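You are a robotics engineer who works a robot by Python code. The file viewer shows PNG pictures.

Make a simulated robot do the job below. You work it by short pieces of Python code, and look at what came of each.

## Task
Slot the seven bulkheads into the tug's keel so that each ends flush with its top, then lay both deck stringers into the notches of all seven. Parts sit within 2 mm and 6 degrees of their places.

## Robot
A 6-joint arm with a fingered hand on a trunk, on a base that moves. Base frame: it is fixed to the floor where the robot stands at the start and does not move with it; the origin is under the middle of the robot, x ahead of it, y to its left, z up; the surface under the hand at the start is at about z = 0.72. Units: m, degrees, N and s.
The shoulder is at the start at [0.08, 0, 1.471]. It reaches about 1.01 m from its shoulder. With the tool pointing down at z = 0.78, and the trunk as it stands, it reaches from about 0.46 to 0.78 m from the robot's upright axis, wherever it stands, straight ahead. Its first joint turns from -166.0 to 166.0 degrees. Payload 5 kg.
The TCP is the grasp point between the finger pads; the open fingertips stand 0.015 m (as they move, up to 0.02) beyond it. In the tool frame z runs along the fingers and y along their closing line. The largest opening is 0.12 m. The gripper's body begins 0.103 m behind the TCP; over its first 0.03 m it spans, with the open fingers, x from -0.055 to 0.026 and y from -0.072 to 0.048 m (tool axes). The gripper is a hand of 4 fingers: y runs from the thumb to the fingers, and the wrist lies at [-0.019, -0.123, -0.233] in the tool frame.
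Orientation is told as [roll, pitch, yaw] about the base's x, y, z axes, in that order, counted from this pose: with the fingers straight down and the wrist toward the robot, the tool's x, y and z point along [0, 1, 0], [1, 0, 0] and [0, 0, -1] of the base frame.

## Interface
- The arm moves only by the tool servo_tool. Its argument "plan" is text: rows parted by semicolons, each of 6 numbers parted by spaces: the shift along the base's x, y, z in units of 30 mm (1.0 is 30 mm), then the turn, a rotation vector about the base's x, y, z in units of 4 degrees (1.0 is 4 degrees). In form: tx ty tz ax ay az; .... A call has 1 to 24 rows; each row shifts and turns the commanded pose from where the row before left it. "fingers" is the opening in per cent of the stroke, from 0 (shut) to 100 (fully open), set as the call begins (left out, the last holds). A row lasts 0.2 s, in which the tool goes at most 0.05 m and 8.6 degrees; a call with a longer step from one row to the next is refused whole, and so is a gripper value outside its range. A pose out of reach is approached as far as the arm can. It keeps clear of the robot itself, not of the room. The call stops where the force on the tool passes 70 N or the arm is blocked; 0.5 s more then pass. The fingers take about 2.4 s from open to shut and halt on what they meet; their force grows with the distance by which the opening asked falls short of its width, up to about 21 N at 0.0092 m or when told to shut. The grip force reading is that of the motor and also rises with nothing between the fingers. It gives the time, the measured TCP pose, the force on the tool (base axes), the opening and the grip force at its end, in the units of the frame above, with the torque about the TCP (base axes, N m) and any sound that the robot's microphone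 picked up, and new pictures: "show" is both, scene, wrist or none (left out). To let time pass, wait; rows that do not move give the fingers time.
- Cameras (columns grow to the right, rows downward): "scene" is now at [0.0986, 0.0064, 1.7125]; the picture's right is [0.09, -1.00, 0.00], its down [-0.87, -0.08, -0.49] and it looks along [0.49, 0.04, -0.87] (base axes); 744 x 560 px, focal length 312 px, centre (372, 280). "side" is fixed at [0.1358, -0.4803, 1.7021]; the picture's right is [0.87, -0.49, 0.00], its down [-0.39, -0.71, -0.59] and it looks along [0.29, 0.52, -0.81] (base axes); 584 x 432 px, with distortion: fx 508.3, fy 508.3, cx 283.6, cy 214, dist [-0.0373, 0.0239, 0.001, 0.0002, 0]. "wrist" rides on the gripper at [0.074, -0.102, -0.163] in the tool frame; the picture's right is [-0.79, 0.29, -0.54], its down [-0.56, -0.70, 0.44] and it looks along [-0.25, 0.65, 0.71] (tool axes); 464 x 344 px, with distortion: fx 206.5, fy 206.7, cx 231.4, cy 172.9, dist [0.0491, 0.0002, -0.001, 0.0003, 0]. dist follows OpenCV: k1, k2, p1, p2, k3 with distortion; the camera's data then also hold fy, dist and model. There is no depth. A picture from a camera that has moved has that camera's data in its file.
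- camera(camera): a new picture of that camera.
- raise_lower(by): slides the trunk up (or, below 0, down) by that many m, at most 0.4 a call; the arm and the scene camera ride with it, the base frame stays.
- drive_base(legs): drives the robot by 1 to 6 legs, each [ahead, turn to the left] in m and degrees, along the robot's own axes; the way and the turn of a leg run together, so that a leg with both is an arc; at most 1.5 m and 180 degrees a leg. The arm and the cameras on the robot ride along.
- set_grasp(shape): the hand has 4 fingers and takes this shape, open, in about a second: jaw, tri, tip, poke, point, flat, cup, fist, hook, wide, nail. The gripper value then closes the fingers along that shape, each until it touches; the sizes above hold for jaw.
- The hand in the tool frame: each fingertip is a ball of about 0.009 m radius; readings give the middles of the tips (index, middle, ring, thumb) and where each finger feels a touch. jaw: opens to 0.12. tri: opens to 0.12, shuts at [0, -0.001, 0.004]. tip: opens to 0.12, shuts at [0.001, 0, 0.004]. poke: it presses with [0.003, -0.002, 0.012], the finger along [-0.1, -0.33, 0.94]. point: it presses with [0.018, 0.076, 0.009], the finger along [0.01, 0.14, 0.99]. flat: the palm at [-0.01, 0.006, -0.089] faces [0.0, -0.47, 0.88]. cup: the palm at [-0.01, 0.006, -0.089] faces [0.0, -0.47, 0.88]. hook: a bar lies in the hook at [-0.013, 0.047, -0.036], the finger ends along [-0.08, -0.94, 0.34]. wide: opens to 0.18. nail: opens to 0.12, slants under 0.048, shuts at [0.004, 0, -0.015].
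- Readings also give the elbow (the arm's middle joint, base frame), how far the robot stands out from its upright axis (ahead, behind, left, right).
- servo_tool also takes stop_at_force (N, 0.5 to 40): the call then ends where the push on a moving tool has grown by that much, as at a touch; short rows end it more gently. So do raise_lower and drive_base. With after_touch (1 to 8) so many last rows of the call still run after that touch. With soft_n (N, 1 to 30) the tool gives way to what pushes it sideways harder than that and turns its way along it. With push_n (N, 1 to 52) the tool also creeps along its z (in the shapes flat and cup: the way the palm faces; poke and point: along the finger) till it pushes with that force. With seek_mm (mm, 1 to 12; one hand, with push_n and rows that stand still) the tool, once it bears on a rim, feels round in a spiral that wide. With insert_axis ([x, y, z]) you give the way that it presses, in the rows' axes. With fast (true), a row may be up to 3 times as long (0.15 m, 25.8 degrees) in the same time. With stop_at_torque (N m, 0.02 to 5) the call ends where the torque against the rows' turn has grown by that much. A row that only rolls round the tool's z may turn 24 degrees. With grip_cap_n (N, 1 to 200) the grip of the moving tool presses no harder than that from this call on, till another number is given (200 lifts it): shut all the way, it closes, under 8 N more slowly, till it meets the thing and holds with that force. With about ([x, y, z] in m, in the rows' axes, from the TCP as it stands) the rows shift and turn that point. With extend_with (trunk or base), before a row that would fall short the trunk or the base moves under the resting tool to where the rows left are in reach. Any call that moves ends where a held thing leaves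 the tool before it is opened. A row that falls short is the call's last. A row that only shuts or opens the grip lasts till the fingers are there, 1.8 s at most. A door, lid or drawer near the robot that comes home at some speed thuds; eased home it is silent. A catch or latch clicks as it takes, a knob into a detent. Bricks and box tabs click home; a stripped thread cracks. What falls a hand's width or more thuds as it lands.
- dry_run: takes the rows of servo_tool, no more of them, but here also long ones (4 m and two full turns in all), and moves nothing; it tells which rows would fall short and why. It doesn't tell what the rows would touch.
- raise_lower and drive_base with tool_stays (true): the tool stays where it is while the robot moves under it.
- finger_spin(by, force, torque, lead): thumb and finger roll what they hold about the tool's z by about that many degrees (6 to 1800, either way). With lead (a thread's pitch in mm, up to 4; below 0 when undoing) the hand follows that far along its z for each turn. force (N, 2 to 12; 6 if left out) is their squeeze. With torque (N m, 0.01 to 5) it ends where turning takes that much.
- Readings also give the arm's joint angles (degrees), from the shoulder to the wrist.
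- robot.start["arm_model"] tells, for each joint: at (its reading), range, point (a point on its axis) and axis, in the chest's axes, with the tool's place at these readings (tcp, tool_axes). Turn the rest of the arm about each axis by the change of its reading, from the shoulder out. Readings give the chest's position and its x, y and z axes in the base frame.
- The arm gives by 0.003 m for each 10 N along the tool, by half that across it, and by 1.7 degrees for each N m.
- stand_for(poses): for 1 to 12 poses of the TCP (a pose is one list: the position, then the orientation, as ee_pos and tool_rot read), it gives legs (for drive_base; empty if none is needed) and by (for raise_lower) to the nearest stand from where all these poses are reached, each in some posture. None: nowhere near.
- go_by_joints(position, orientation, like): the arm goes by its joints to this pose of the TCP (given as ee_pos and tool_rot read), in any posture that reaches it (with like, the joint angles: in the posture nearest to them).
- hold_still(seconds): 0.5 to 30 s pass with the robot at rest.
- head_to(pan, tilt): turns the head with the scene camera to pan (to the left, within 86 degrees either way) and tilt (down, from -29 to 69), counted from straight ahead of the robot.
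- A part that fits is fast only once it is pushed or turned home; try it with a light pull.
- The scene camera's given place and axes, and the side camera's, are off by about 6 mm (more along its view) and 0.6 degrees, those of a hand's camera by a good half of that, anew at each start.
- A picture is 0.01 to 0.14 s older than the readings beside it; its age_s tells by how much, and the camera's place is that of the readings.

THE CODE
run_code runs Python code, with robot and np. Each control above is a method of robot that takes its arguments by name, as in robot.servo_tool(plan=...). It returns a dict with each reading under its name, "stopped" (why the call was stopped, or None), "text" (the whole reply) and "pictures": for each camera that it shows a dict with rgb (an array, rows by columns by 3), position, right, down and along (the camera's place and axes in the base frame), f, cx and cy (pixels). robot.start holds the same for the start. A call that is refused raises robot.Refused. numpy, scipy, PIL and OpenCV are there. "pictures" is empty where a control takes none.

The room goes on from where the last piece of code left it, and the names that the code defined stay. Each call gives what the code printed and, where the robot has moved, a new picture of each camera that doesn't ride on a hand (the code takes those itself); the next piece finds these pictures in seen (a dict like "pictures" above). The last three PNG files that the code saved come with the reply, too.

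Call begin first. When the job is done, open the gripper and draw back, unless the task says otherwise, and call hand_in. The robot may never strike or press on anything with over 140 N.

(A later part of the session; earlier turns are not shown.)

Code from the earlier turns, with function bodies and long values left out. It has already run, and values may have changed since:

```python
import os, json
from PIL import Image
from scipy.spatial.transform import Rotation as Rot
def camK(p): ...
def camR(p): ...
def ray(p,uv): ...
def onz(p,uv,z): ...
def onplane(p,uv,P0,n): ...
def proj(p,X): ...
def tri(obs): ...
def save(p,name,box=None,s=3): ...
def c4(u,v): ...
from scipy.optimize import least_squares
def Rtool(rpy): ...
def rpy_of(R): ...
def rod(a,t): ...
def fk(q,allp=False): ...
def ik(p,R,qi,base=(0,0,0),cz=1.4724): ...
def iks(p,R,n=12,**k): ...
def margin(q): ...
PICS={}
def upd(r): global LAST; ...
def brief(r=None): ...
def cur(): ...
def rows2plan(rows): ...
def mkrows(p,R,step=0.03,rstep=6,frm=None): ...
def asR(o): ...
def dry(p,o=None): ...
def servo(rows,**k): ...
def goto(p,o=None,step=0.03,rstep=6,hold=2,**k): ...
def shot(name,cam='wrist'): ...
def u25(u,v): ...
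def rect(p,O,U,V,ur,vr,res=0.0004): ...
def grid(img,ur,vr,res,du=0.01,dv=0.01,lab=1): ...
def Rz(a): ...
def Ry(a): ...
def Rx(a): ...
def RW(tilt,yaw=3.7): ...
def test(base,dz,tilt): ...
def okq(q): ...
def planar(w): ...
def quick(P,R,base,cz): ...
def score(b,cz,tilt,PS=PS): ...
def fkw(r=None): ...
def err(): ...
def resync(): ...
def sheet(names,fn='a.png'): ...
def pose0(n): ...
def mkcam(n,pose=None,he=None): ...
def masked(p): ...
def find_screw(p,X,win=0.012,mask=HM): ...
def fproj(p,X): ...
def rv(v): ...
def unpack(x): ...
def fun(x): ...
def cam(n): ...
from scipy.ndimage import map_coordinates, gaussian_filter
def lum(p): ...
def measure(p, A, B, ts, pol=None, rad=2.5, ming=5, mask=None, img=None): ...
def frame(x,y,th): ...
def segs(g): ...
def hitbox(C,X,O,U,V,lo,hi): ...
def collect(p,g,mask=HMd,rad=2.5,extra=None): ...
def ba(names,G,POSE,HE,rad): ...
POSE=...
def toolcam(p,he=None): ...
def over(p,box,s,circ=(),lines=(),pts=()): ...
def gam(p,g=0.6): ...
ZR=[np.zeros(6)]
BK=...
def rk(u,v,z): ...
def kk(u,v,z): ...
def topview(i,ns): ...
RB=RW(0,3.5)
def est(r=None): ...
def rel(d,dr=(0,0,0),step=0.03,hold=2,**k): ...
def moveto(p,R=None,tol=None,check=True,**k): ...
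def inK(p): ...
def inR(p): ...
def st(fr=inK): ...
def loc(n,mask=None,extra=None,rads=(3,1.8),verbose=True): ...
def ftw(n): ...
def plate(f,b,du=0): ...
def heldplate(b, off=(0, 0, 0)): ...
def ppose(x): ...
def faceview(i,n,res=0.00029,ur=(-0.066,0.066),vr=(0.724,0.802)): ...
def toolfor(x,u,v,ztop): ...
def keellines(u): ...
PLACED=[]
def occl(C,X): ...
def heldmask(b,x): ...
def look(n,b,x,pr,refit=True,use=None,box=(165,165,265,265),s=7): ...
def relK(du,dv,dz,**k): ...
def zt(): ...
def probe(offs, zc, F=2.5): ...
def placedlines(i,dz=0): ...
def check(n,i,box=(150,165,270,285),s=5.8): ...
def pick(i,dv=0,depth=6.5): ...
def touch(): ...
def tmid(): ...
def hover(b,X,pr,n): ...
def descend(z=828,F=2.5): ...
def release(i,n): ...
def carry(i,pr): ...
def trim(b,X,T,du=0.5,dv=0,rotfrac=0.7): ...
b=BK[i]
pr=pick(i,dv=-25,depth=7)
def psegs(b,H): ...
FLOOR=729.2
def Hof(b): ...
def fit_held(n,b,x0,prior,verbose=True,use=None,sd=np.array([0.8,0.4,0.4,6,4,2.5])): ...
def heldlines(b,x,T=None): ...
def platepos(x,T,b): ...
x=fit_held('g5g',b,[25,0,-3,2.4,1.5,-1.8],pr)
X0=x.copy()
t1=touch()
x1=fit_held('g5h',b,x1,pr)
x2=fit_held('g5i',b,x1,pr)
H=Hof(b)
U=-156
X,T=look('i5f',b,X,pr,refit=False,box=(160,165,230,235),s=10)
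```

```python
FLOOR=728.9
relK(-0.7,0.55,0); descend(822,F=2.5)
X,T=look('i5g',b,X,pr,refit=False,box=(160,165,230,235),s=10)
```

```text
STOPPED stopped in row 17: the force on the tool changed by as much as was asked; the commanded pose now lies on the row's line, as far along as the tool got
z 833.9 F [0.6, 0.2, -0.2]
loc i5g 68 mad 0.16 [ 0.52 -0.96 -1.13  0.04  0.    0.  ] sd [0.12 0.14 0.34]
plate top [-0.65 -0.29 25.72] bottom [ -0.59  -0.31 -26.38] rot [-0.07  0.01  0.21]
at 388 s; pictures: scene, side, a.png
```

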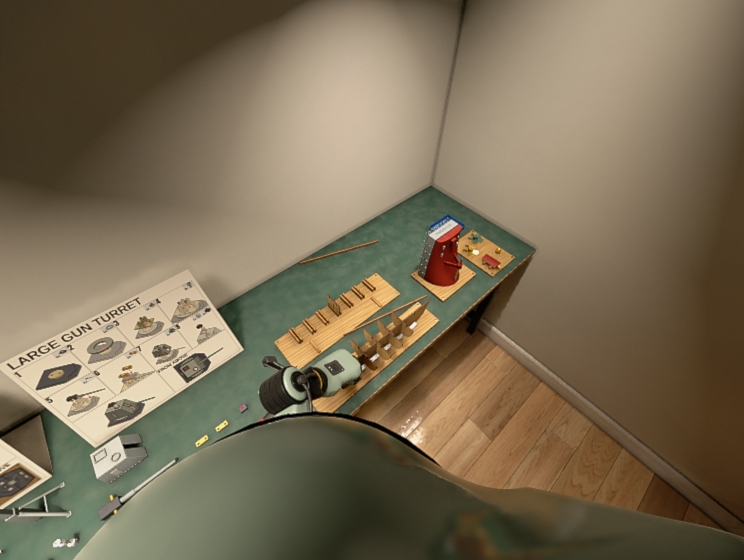

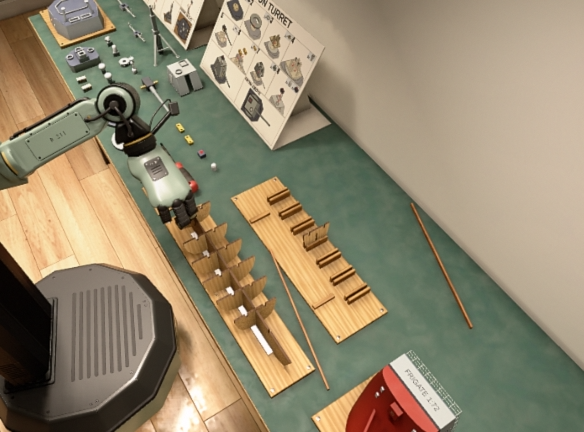

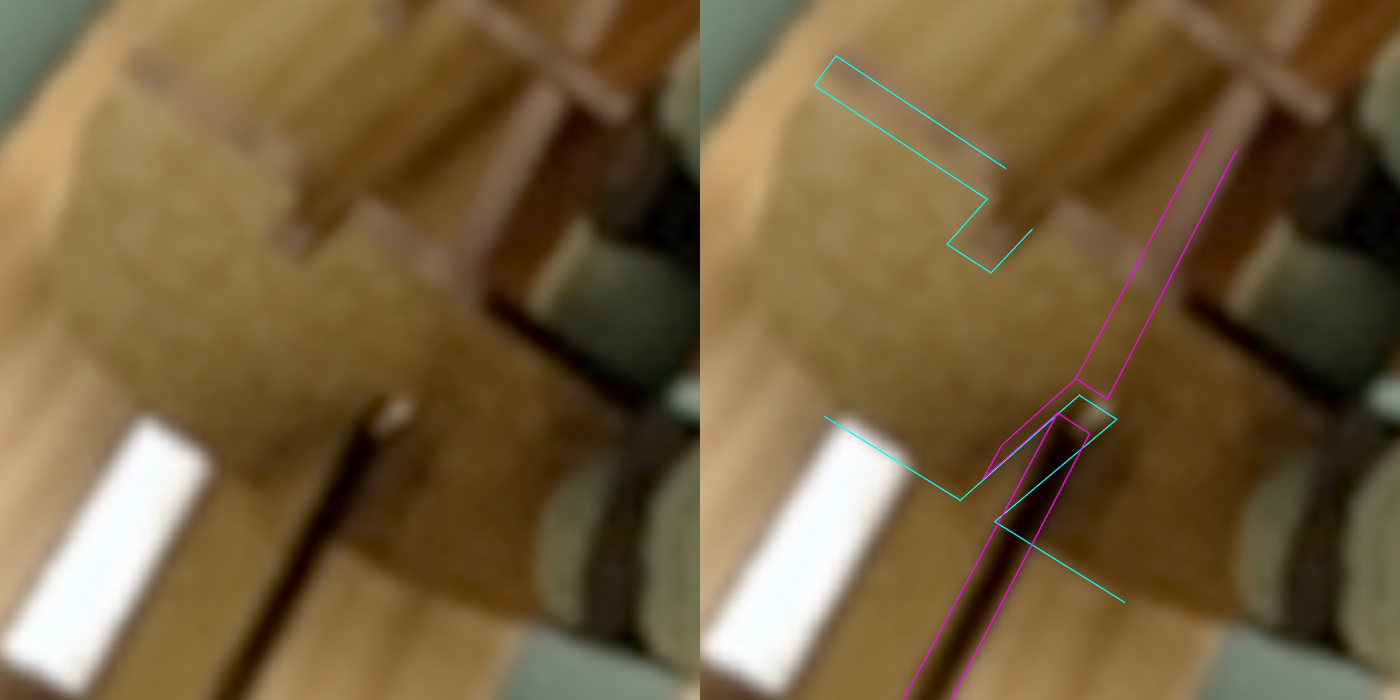

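```python
descend(822,F=2.5)
X,T=look('i5h',b,X,pr,refit=False,box=(160,165,230,235),s=10)
```

```text
z 821.5 F [-0.13, 0.48, -0.07]
loc i5h 66 mad 0.17 [-0.16 -1.38 -1.42  0.06  0.01 -0.09] sd [0.12 0.15 0.33]
plate top [-0.57  0.1  13.04] bottom [ -0.52   0.08 -39.06] rot [-0.06  0.01  0.25]
at 390 s; pictures: scene, side, a.png
```

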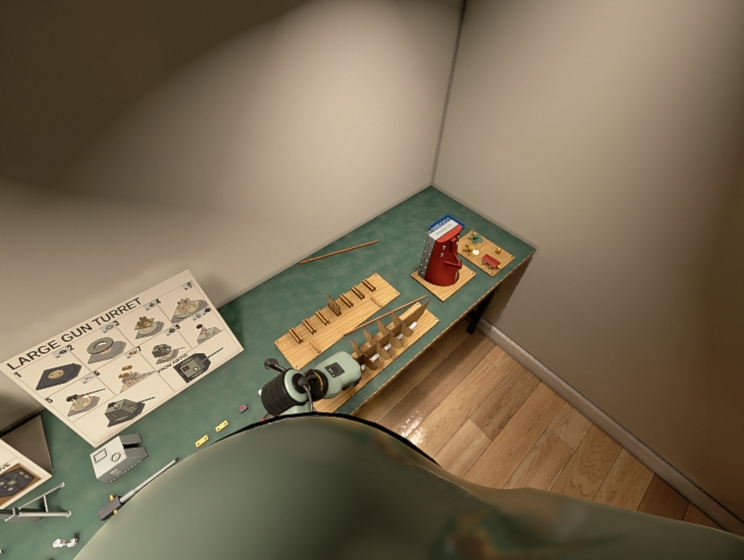

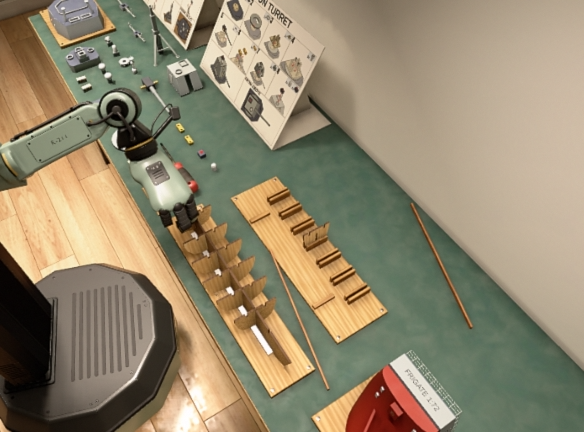

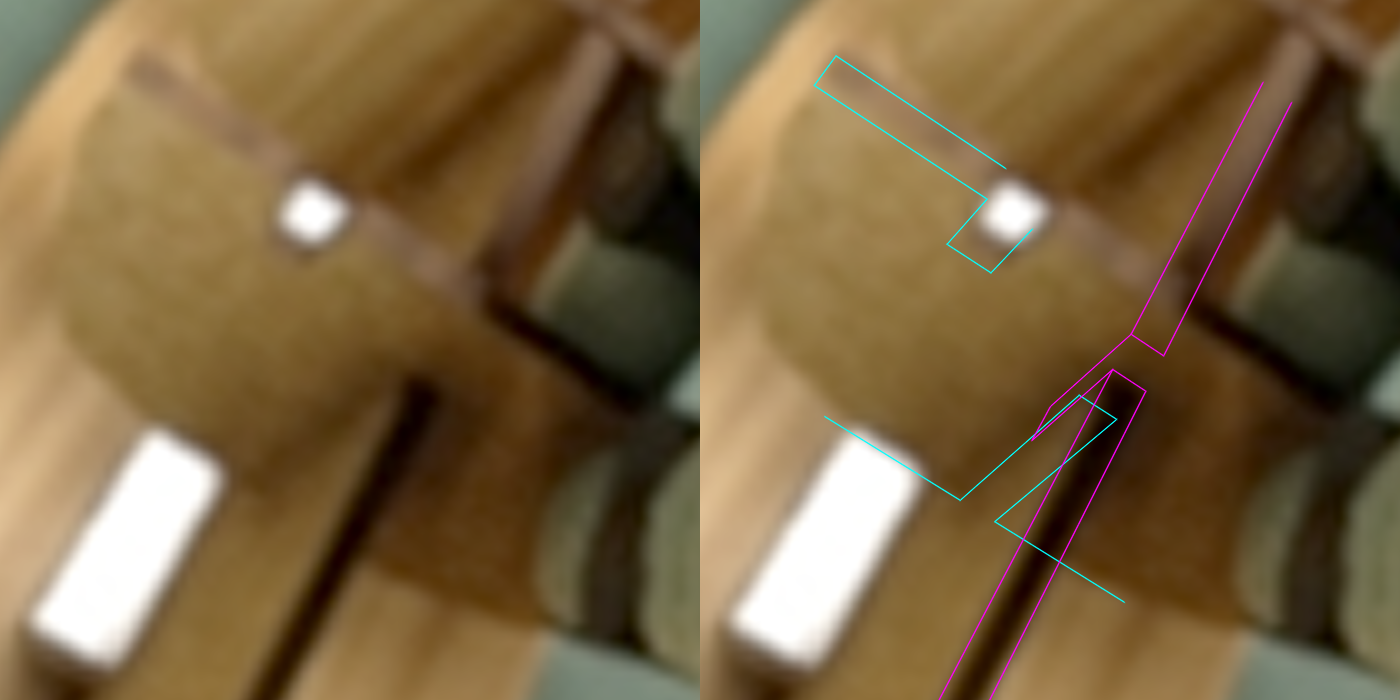

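```python
descend(813,F=2.5); st()
servo(ZR*7,fingers=10); relK(0,0,40,step=0.008); st(); PLACED.append(5); check('c5a',5,box=(130,150,250,270))
```

```text
z 813.5 F [-0.04, 0.36, -0.11]
uvz [-156.   -24.   813.5] rot [-1.21 -1.38  2.  ] F [-0.04, 0.36, -0.11] M [0.01, 0.0, 0.03] w 0.0006 gf 12.1 stop None
   > touch: [[0.0109, 0.0028, 0.0039], [-0.0102, 0.0017, 0.0034], -, [0.0004, -0.0018, 0.0044]]
uvz [-155.4  -24.9  854.5] rot [-1.16 -1.42  2.03] F [-0.12, 0.26, 0.32] M [0.0, 0.01, 0.04] w 0.0111 gf 0.0 stop None
loc c5a 68 mad 0.17 [-0.2  -0.93 -1.85  0.04  0.01 -0.04] sd [0.13 0.15 0.37]
at 396 s; pictures: scene, side, a.png
```

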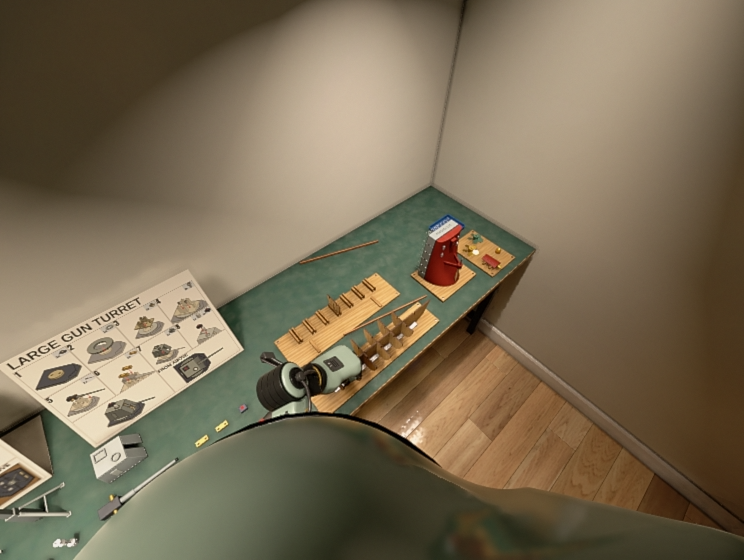

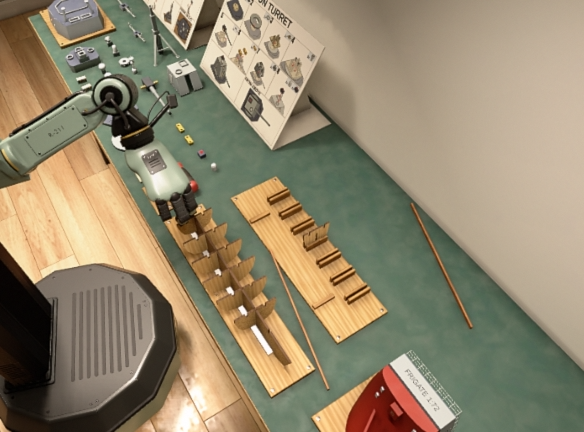

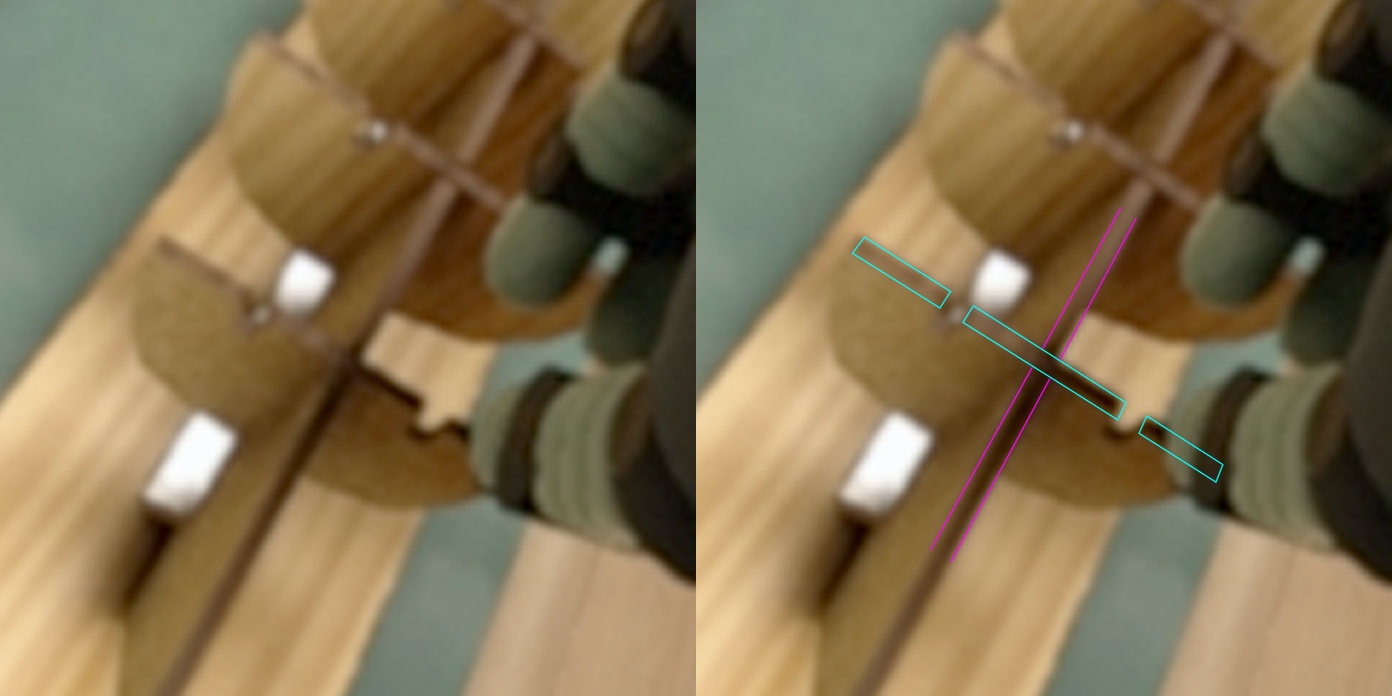

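```python
def psegs(b,H):
    w=b['w']; d=b['d']
    S={'t2':((25,2,0),(w-1.5,2,0),8 if w>35 else 4,None),'b1':((5,-2,H),(15,-2,H),4,(0,0,1)),'b2':((-15,-2,H),(-5,-2,H),4,(0,0,1)),
            's1':((2.3,-2,max(d+3,H-22)),(2.3,-2,H-3),4,(-1,0,0)),'e':((w,-2,3),(w-0.9,-2,14),4,None)}
    return S
i=4; b=BK[i]; pr=pick(i,depth=5)
if pr is not None:
    ts=[touch()]; moveto(kk(-150,110,885),RB); ts.append(touch()); servo(ZR*8); ts.append(touch()); shot('g4g'); t=np.mean(ts,axis=0); print(t)
    y0=np.degrees(np.arctan2(t[0,1]-t[1,1],t[0,0]-t[1,0])); pr[1]=((t[0,1]+t[1,1])/2+t[2,1])/2; print(y0,pr)
    x=pr.copy(); x[3]=y0; x[4]=2.5
    x=fit_held('g4g',b,x,pr); X=fit_held('g4g',b,x,pr)
    Image.fromarray(np.hstack([over(toolcam(gam(PICS['g4g'],0.7)),(175,180,245,250),10),over(toolcam(gam(PICS['g4g'],0.7)),(175,180,245,250),10,lines=heldlines(b,X))])).save('b.png')
```

```text
loc g4a 14 mad 0.18 [ 0.43  0.02  0.16 -0.   -0.   -0.  ] sd [0.54 0.6  0.46]
uvz [ -1.   32.8 789.5] rot [ 0.42 -0.04 -0.04] F [0.21, 0.33, -0.44] M [-0.01, 0.03, 0.0] w 0.0182 gf 0.1 stop None
uvz [ -0.7  32.5 789.4] rot [ 0.47 -0.   -0.12] F [0.02, -0.3, 0.15] M [0.02, -0.03, -0.04] w 0.0001 gf 11.5 stop None
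   > touch: [[0.0123, 0.0006, 0.0063], [-0.0117, 0.0024, 0.0047], -, [-0.0005, -0.003, 0.0027]]
loc g4c 15 mad 0.18 [ 0.31  0.02 -0.4  -0.01 -0.   -0.01] sd [0.51 0.6  0.4 ]
prior [-0.1566  0.1    -1.5313  0.      0.      0.    ]
uvz [ -1.7  32.1 891.8] rot [ 0.48 -0.01 -0.09] F [0.28, 0.19, 0.1] M [0.03, 0.01, -0.03] w 0.0001 gf 11.9 stop None
   > touch: [[0.0117, 0.0004, 0.0052], [-0.0123, 0.002, 0.0038], -, [-0.0005, -0.003, 0.0038]]
[[ 10.8      1.0333   5.1   ]
 [-11.8      2.1      3.5333]
 [ -0.2333  -3.0667   4.0333]]
-2.7022202681305125 [-0.1566 -0.75   -1.5313  0.      0.      0.    ]
held g4g [ 1.35 -0.78 -1.5  -0.76  3.98 -3.28] sd [0.33 0.4  0.4  0.89 0.51 0.53] {'b1': (4, -0.04), 'b2': (4, 0.05), 's1': (4, -0.05), 'e': (3, -0.14)}
held g4g [ 1.35 -0.78 -1.5  -0.76  3.98 -3.28] sd [0.32 0.4  0.4  0.89 0.51 0.53] {'b1': (4, -0.04), 'b2': (4, 0.05), 's1': (4, -0.05), 'e': (3, -0.14)}
at 413 s; pictures: scene, side, b.png
```

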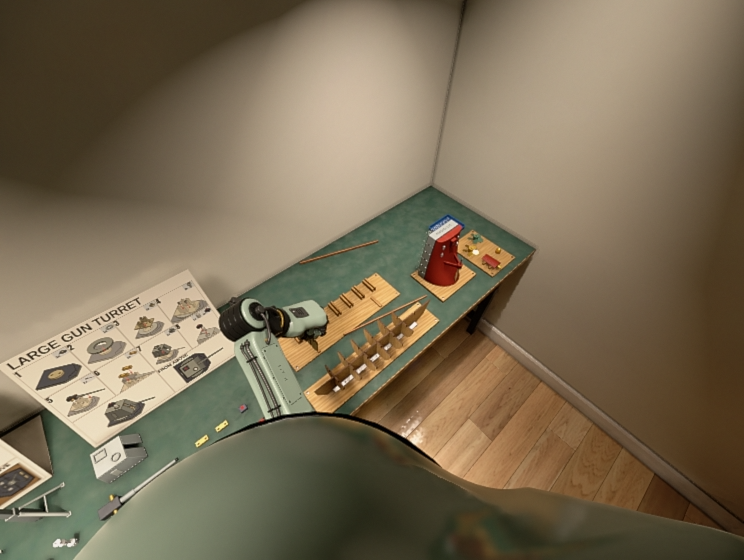

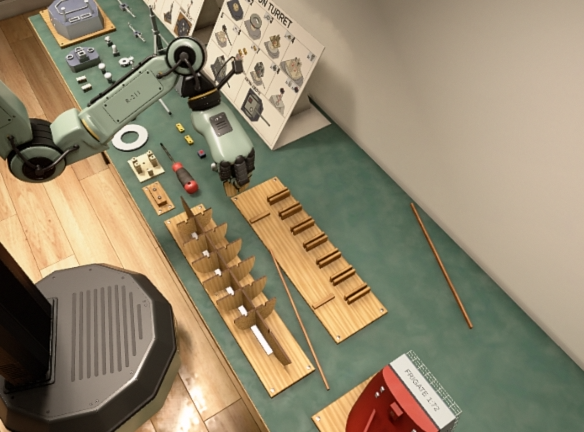

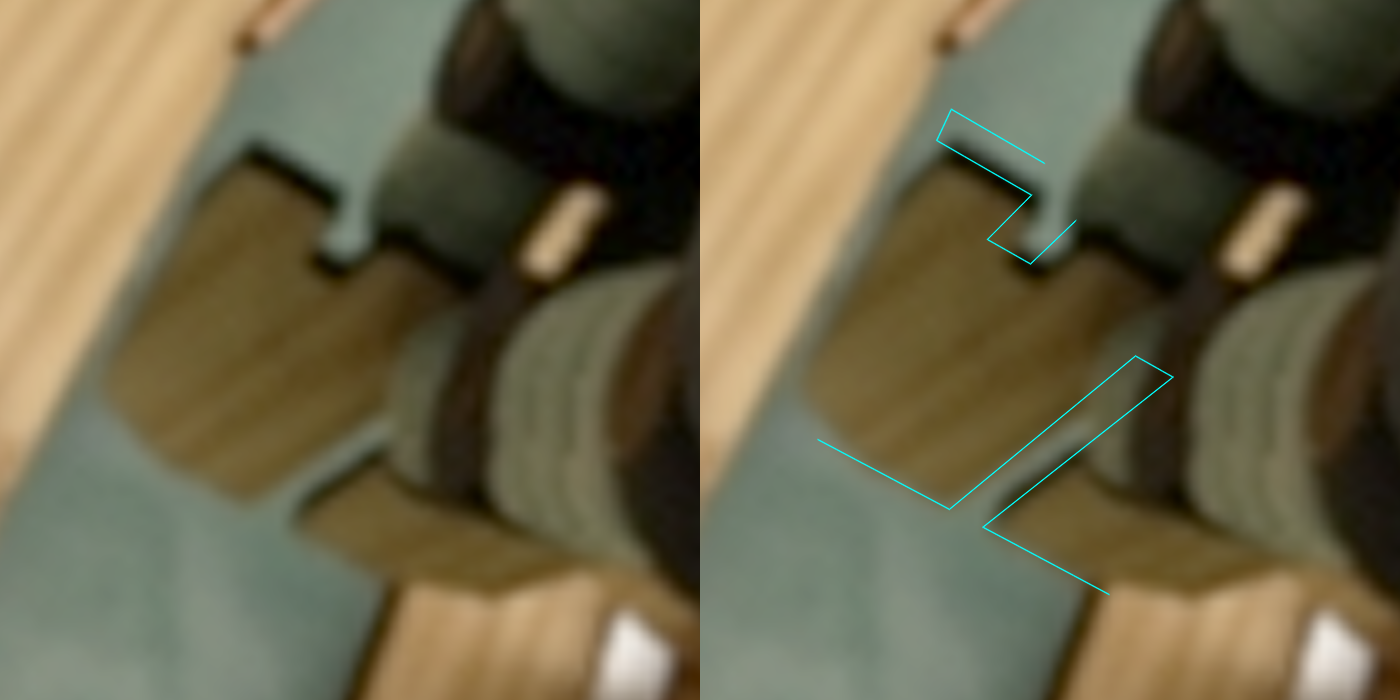

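```python
x=fit_held('g4g',b,[0.5,-1.5,-0.5,-3.5,2,-2],pr,sd=np.array([1,0.6,1.5,6,4,2.5])); x=fit_held('g4g',b,x,pr,sd=np.array([1,0.6,1.5,6,4,2.5]))
a1=over(gam(cam('g4a'),0.7),(160,185,230,255),6.5,lines=[(plate(rk,b,-2),(0,255,255)),(plate(rk,b,2)[-2:],(0,255,255))])
a2=over(gam(cam('g4c'),0.7),(175,180,245,250),6.5,lines=[(plate(rk,b,-2),(0,255,255)),(plate(rk,b,2)[-2:],(0,255,255))])
a3=over(toolcam(gam(PICS['g4g'],0.7)),(175,180,245,250),6.5,lines=heldlines(b,x))
Image.fromarray(np.hstack([a1,a2,a3])).save('a.png')
```

```text
held g4g [-0.14 -1.12  1.3  -1.88  2.22 -1.99] sd [0.86 0.73 1.21 1.13 0.44 1.18] {'t2': (4, 0.03), 'b1': (4, 0.01), 'b2': (4, -0.01), 's1': (4, -0.0)}
held g4g [-0.14 -1.12  1.3  -1.88  2.22 -1.99] sd [0.86 0.73 1.21 1.13 0.44 1.18] {'t2': (4, 0.03), 'b1': (4, 0.01), 'b2': (4, -0.01), 's1': (4, -0.0)}
at 413 s; pictures: a.png
```

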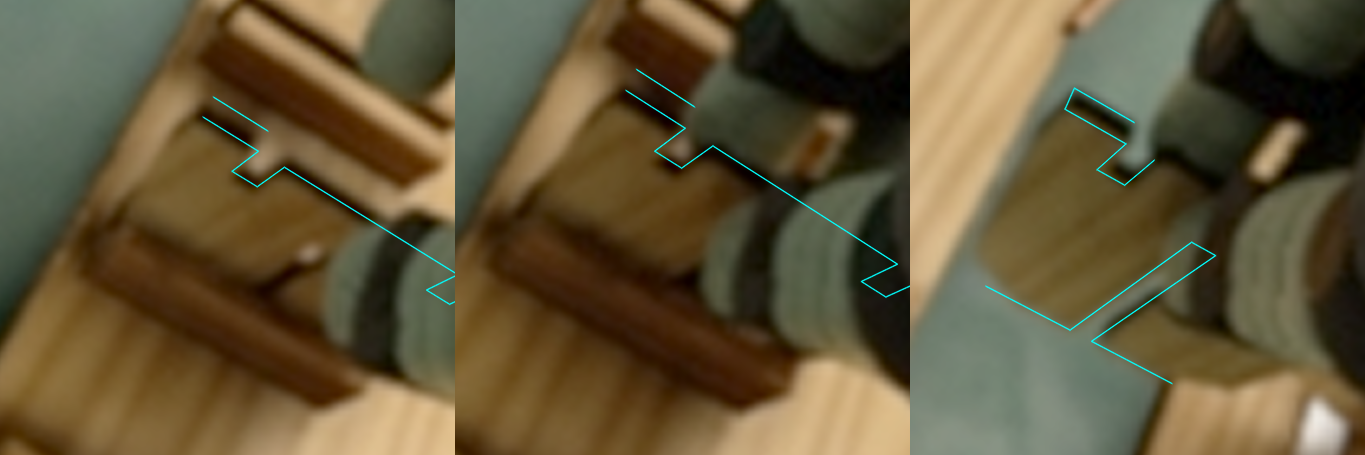

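```python
b['top']=789.0; pr[2]=0.1
def psegs(b,H):
    w=b['w']; d=b['d']
    return {'t2':((25,2,0),(w-1.5,2,0),4,None),'b1':((5,-2,H),(15,-2,H),4,(0,0,1)),'b2':((-15,-2,H),(-5,-2,H),4,(0,0,1)),
            's1':((2.5,-2,H-25),(2.5,-2,H-3),5,(-1,0,0)),'s2':((-2.5,2,H-22),(-2.5,2,H-6),4,(1,0,0)),'e':((w,-2,3),(w-0.6,-2,12),4,None)}
x=fit_held('g4g',b,[-0.1,-1,0.5,-2.5,3,-2],pr); X=fit_held('g4g',b,x,pr)
Image.fromarray(over(toolcam(gam(PICS['g4g'],0.7)),(175,180,245,250),10,lines=heldlines(b,X))).save('b.png')
H=Hof(b); U=156
moveto(*toolfor(X,U,0,810+H+25)); moveto(*toolfor(X,U,0.4,810+H+4.5),tol=0.0006,step=0.006); st()
X,T=look('i4a',b,X,pr,refit=False,box=(175,180,245,250),s=10); print(fit_held('i4a',b,X,pr,use=['b2','s1','s2','t2','e']))
```

```text
held g4g [ 1.49 -1.62  0.4  -0.65  2.9  -4.17] sd [0.4  0.57 0.54 0.81 0.52 0.61] {'t2': (4, 0.07), 'b1': (4, 0.0), 'b2': (4, -0.01), 's1': (5, 0.17), 's2': (4, 0.28), 'e': (1, -0.26)}
held g4g [ 3.33 -1.54  0.33  0.59  2.93 -6.73] sd [0.2  0.56 0.48 0.78 0.55 0.43] {'t2': (4, 0.11), 'b1': (4, 0.03), 'b2': (4, -0.05), 's1': (5, 0.07), 's2': (4, 0.26), 'e': (4, -0.11)}
uvz [156.5  -4.4 874.9] rot [-2.33 -6.92  0.23] F [-0.06, 0.03, 0.02] M [0.01, 0.02, 0.0] w 0.0001 gf 12.0 stop None
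   > touch: [[0.0095, -0.0001, 0.0053], [-0.012, 0.0015, 0.0036], -, [-0.0001, -0.0034, 0.005]]
loc i4a 55 mad 0.08 [ 0.51  0.22 -0.5   0.   -0.01 -0.01] sd [0.14 0.28 0.38]
plate top [-1.   -0.03 64.13] bottom [-1.23  0.03  4.03] rot [ 0.22 -0.05 -0.19]
held i4a [ 1.64 -0.96  0.27 -4.28  4.87 -3.68] sd [0.24 0.46 0.45 1.13 0.8  0.42] {'t2': (4, 0.07), 'b2': (4, -0.01), 's1': (2, 0.23), 's2': (4, 0.13), 'e': (4, -0.03)}
[ 1.6391 -0.958   0.2741 -4.2777  4.8676 -3.685 ]
at 419 s; pictures: scene, side, b.png, a.png
```

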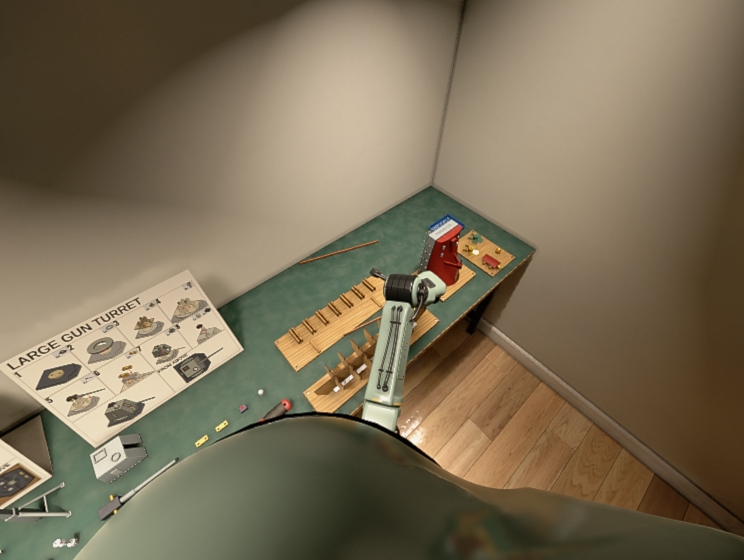

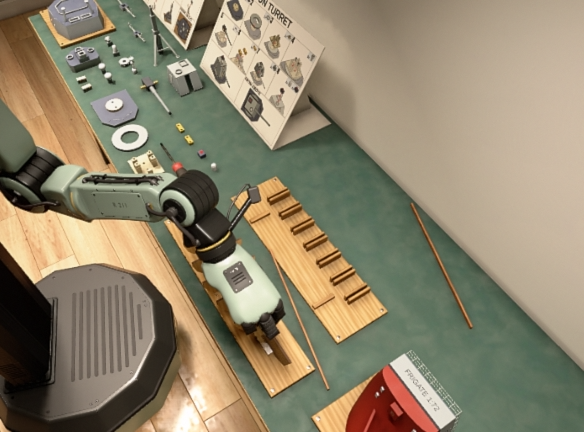

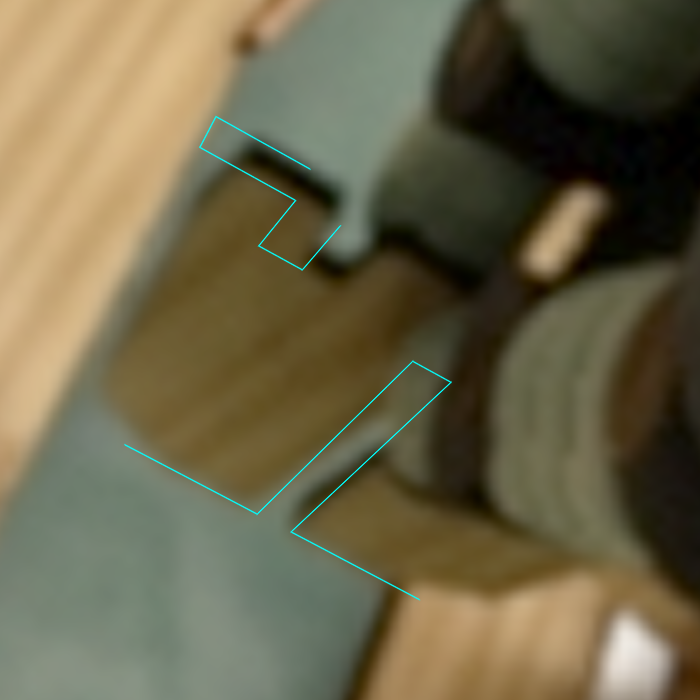

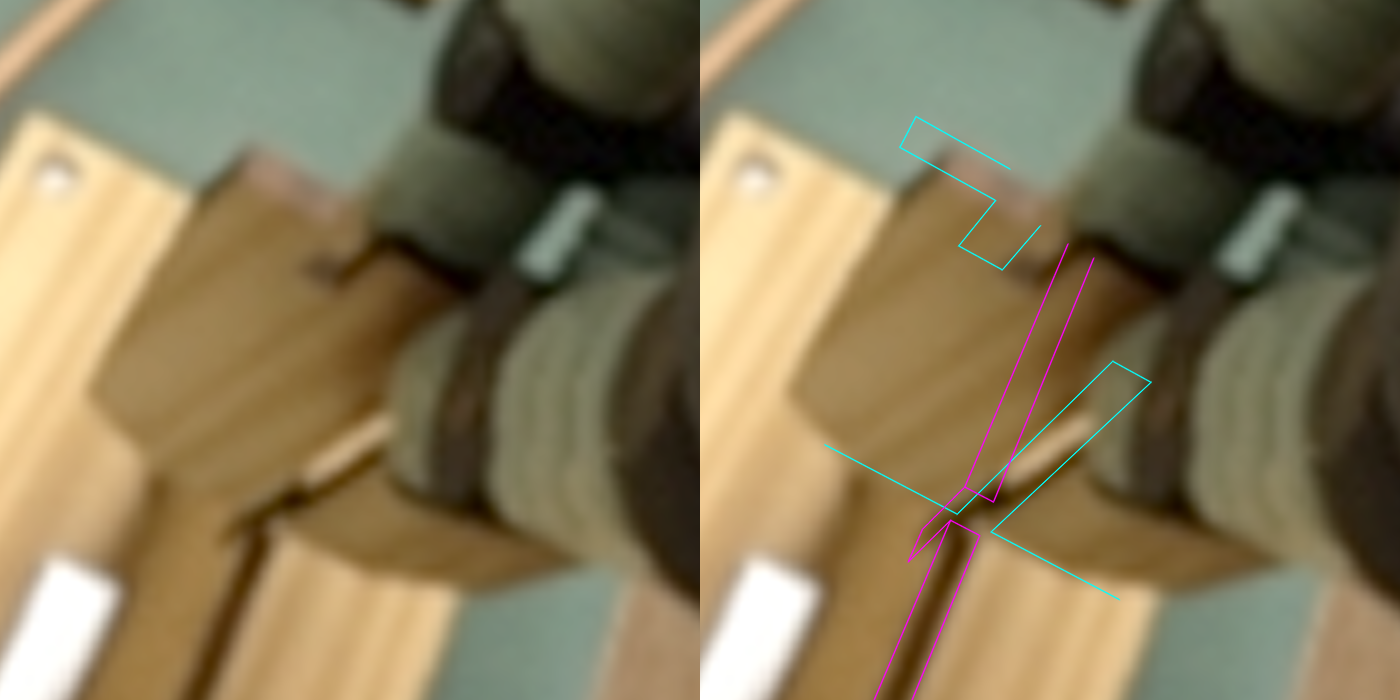

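```python
def fit_pts(n,b,pts,org,s,x0,prior,sd=np.array([0.8,0.4,0.7,6,4,2.5])):
    p=toolcam(PICS[n]); P=np.array([q[0] for q in pts],float)/1000; UV=np.array([q[1] for q in pts],float)/s+org
    def f(x):
        t,R=ppose(x); return np.r_[(fproj(p,t+P@R.T)-UV).ravel()/0.5,(x-prior)/sd]
    r=least_squares(f,x0); print(n,r.x.round(2),'sd',np.sqrt(np.diag(np.linalg.inv(r.jac.T@r.jac))).round(2),'res',(r.fun[:-6]*.5).round(1)); return r.x
H=Hof(b); w=b['w']
xa=fit_pts('g4g',b,[((w,2,0),(256,138)),((w,-2,0),(241,162)),((22.75,2,0),(343,190)),((20,0,10),(328,264)),((2.5,-2,H),(247,506)),((-2.5,-2,H),(290,523))],(175,180),10,pr,pr)
xb=fit_pts('i4a',b,[((w,2,0),(253,141)),((w,-2,0),(238,168)),((20,0,10),(322,269)),((-2.5,-2,H),(285,521))],(175,180),10,pr,pr)
X=(xa+xb)/2
Image.fromarray(np.hstack([over(toolcam(gam(PICS[n],0.7)),(175,180,245,250),10,lines=heldlines(b,x)) for n,x in(('g4g',xa),('i4a',xb))])).save('b.png')
```

```text
g4g [-0.37 -0.94  0.39 -3.42  3.14 -1.65] sd [0.28 0.38 0.64 1.34 0.7  0.48] res [ 0.  -0.1  0.2  0.8  0.5 -0.3 -0.8 -0.7  0.4 -0.  -0.3  0.1]
i4a [-0.25 -0.95  0.4  -4.45  3.08 -1.42] sd [0.31 0.39 0.65 1.36 0.87 0.61] res [ 0.1 -0.   0.3  0.6 -0.4 -1.   0.1  0.1]
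at 419 s; pictures: b.png
```

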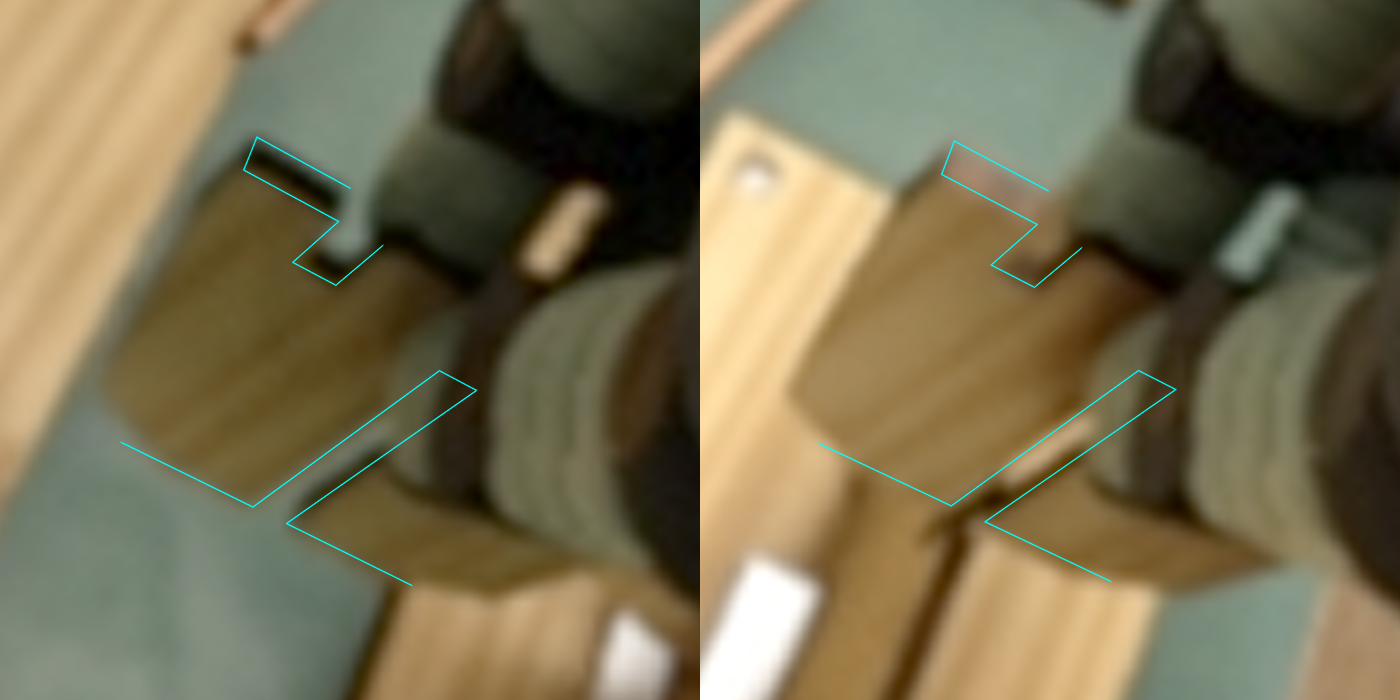

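```python
X=np.array([-0.2,-0.95,0.4,-3.6,3.1,-1.45])
relK(0,0,6)
moveto(*toolfor(X,U,0,810+H+10)); moveto(*toolfor(X,U+0.3,0,810+H+4.5),tol=0.0006,step=0.006); st()
X,T=look('i4b',b,X,pr,refit=False,box=(175,180,245,250),s=10)
```

```text
uvz [156.6  -0.2 875.4] rot [-2.6  -1.94 -3.83] F [0.32, 0.01, -0.04] M [-0.01, -0.04, -0.03] w 0.0001 gf 12.1 stop None
   > touch: [[0.0101, -0.0001, 0.0058], [-0.0116, 0.0022, 0.0029], -, [-0.0006, -0.0032, 0.0042]]
loc i4b 60 mad 0.07 [ 0.05  0.4  -0.25  0.01  0.01  0.01] sd [0.13 0.27 0.36]
plate top [-0.52 -0.19 64.76] bottom [-0.88  0.06  4.66] rot [ 0.36 -0.21 -0.17]
at 423 s; pictures: scene, side, a.png
```

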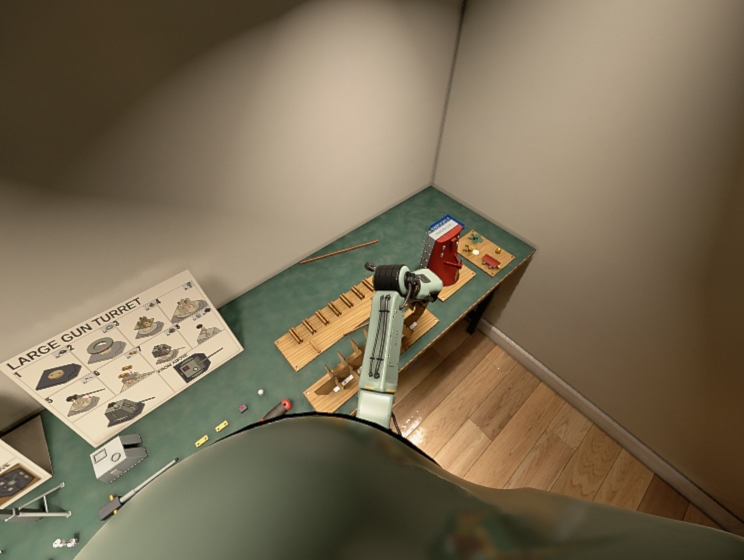

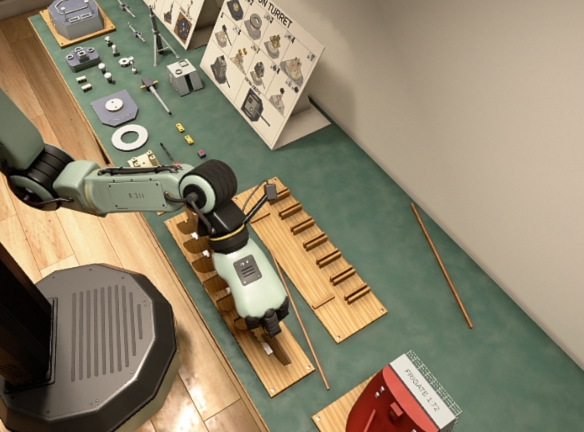

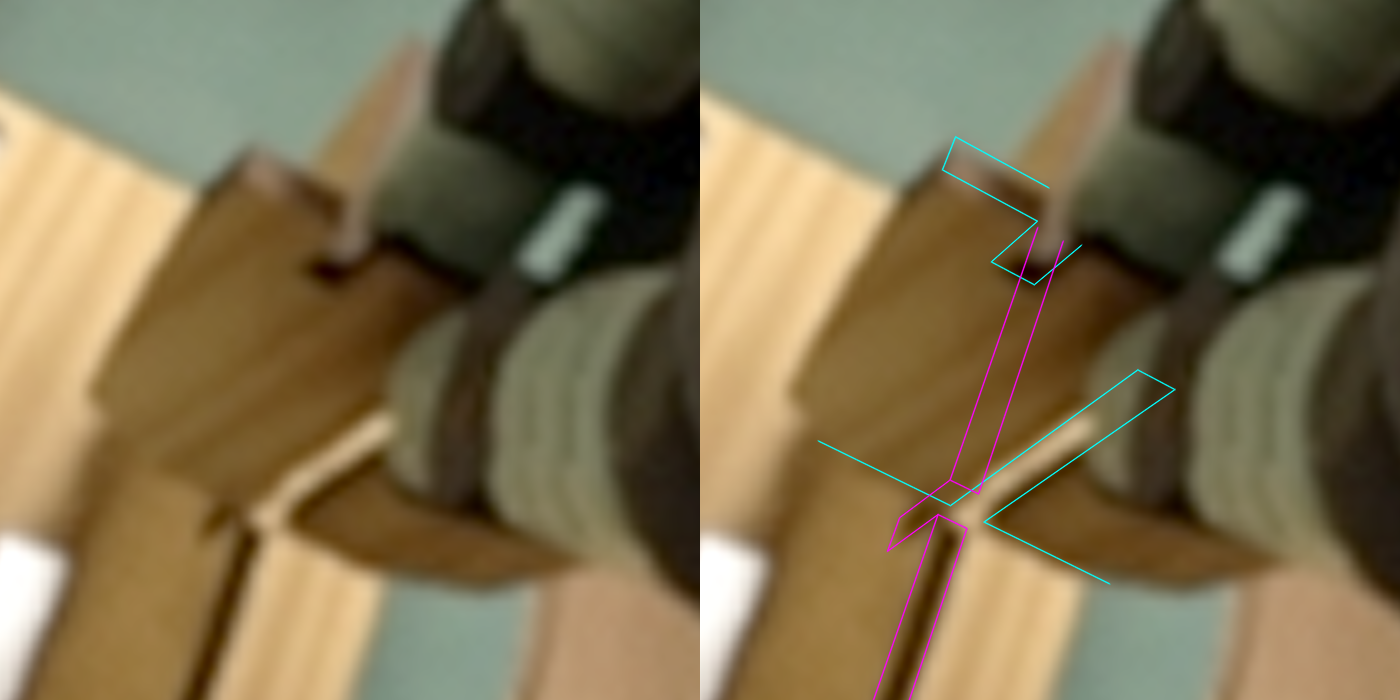

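```python
relK(0.7,0,0); descend(830,F=2.5)
X,T=look('i4c',b,X,pr,refit=False,box=(175,180,245,250),s=10)
```

```text
z 830.2 F [-0.33, -0.54, 0.28]
loc i4c 52 mad 0.07 [-0.66  0.56 -1.26  0.    0.02  0.01] sd [0.12 0.33 0.41]
plate top [-0.01  0.26 18.56] bottom [ -0.34   0.54 -41.54] rot [ 0.33 -0.25 -0.12]
at 430 s; pictures: scene, side, a.png
```

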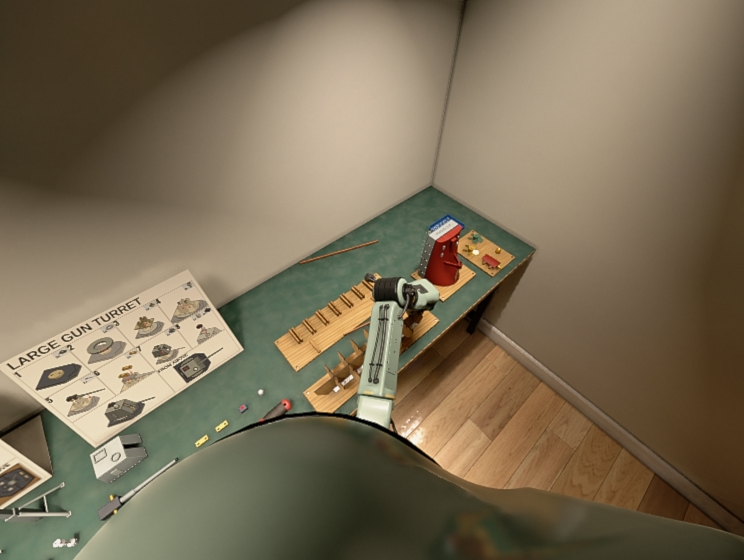

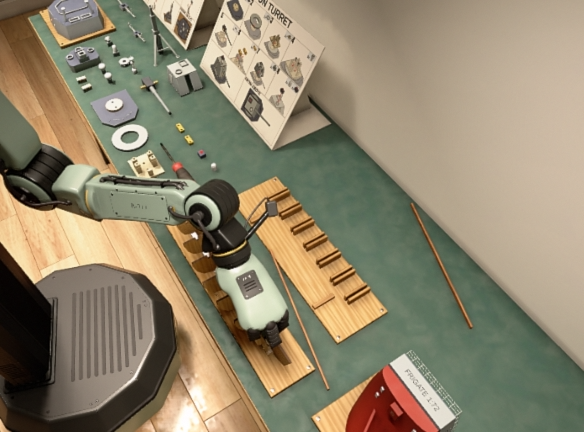

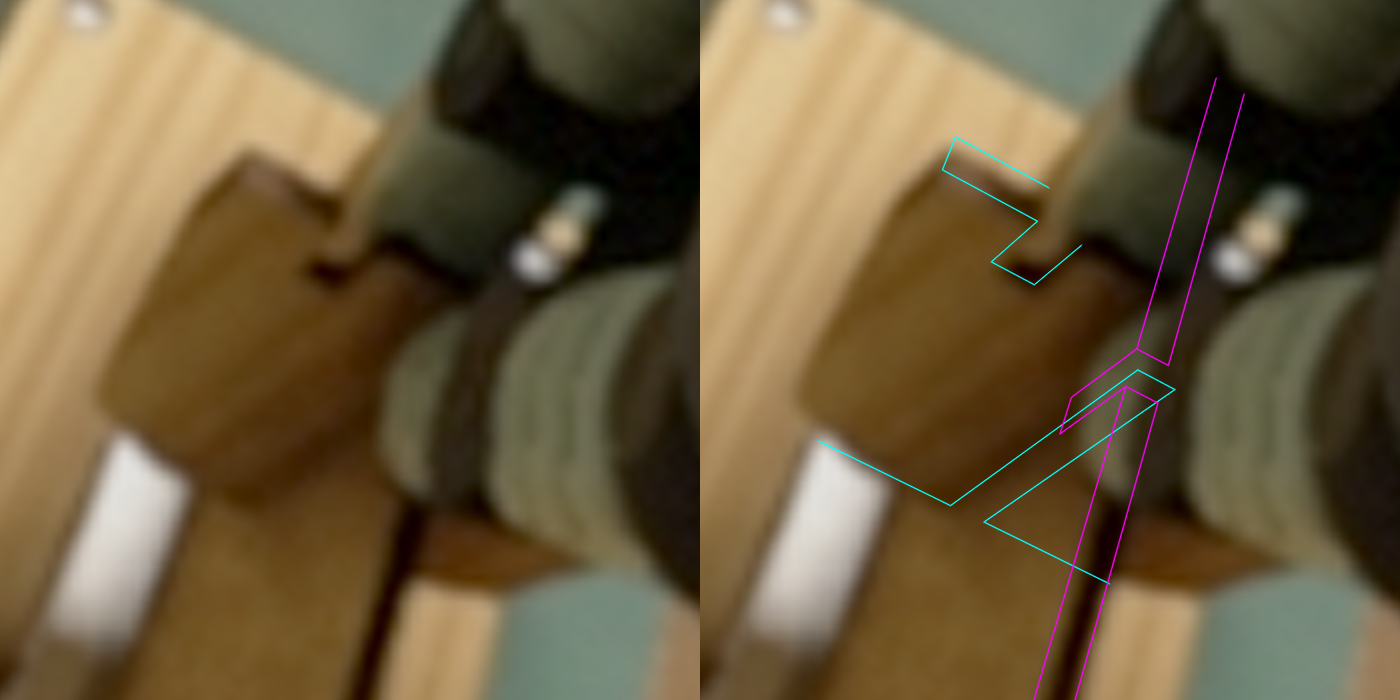

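```python
relK(0.2,-0.2,-4,step=0.0007,stop_at_force=2.2); st()
X,T=look('i4d',b,X,pr,refit=False,box=(175,180,245,250),s=10); os.replace('a.png','b.png')
servo(ZR*8,fingers=5.5); st()
check('c4a',4,box=(175,180,245,250),s=10)
```

```text
STOPPED stopped in row 4: the force on the tool changed by as much as was asked; the commanded pose now lies on the row's line, as far along as the tool got
uvz [157.6   0.  828. ] rot [-2.55 -1.93 -3.83] F [0.0, -0.2, 1.0] M [-0.01, -0.02, 0.01] w 0.0001 gf 12.5 stop stopped in row 4: the force on the tool changed by as much as was asked; the commanded pose now lies on the row's line, as far along as the tool got
   > touch: [[0.0098, 0.0, 0.0054], [-0.0124, 0.0021, 0.0039], -, [0.0, -0.0033, 0.0038]]
   > stopped in row 4: the force on the tool changed by as much as was asked; the commanded pose now lies on the row's line, as far along as the tool got
loc i4d 52 mad 0.07 [ 0.17  0.53 -0.74  0.    0.01  0.01] sd [0.11 0.32 0.39]
plate top [ 0.34  0.14 16.92] bottom [ -0.07   0.38 -43.18] rot [ 0.4  -0.2  -0.17]
uvz [157.6   0.1 828.1] rot [-2.55 -1.93 -3.83] F [-0.18, 0.03, 0.78] M [0.0, -0.03, 0.01] w 0.0064 gf 0.0 stop None
   > touch: [-, -, -, [0.0002, -0.0183, 0.0153]]
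loc c4a 53 mad 0.09 [ 0.26  0.65 -0.48  0.    0.01  0.01] sd [0.12 0.33 0.4 ]
at 434 s; pictures: scene, side, b.png, a.png
```

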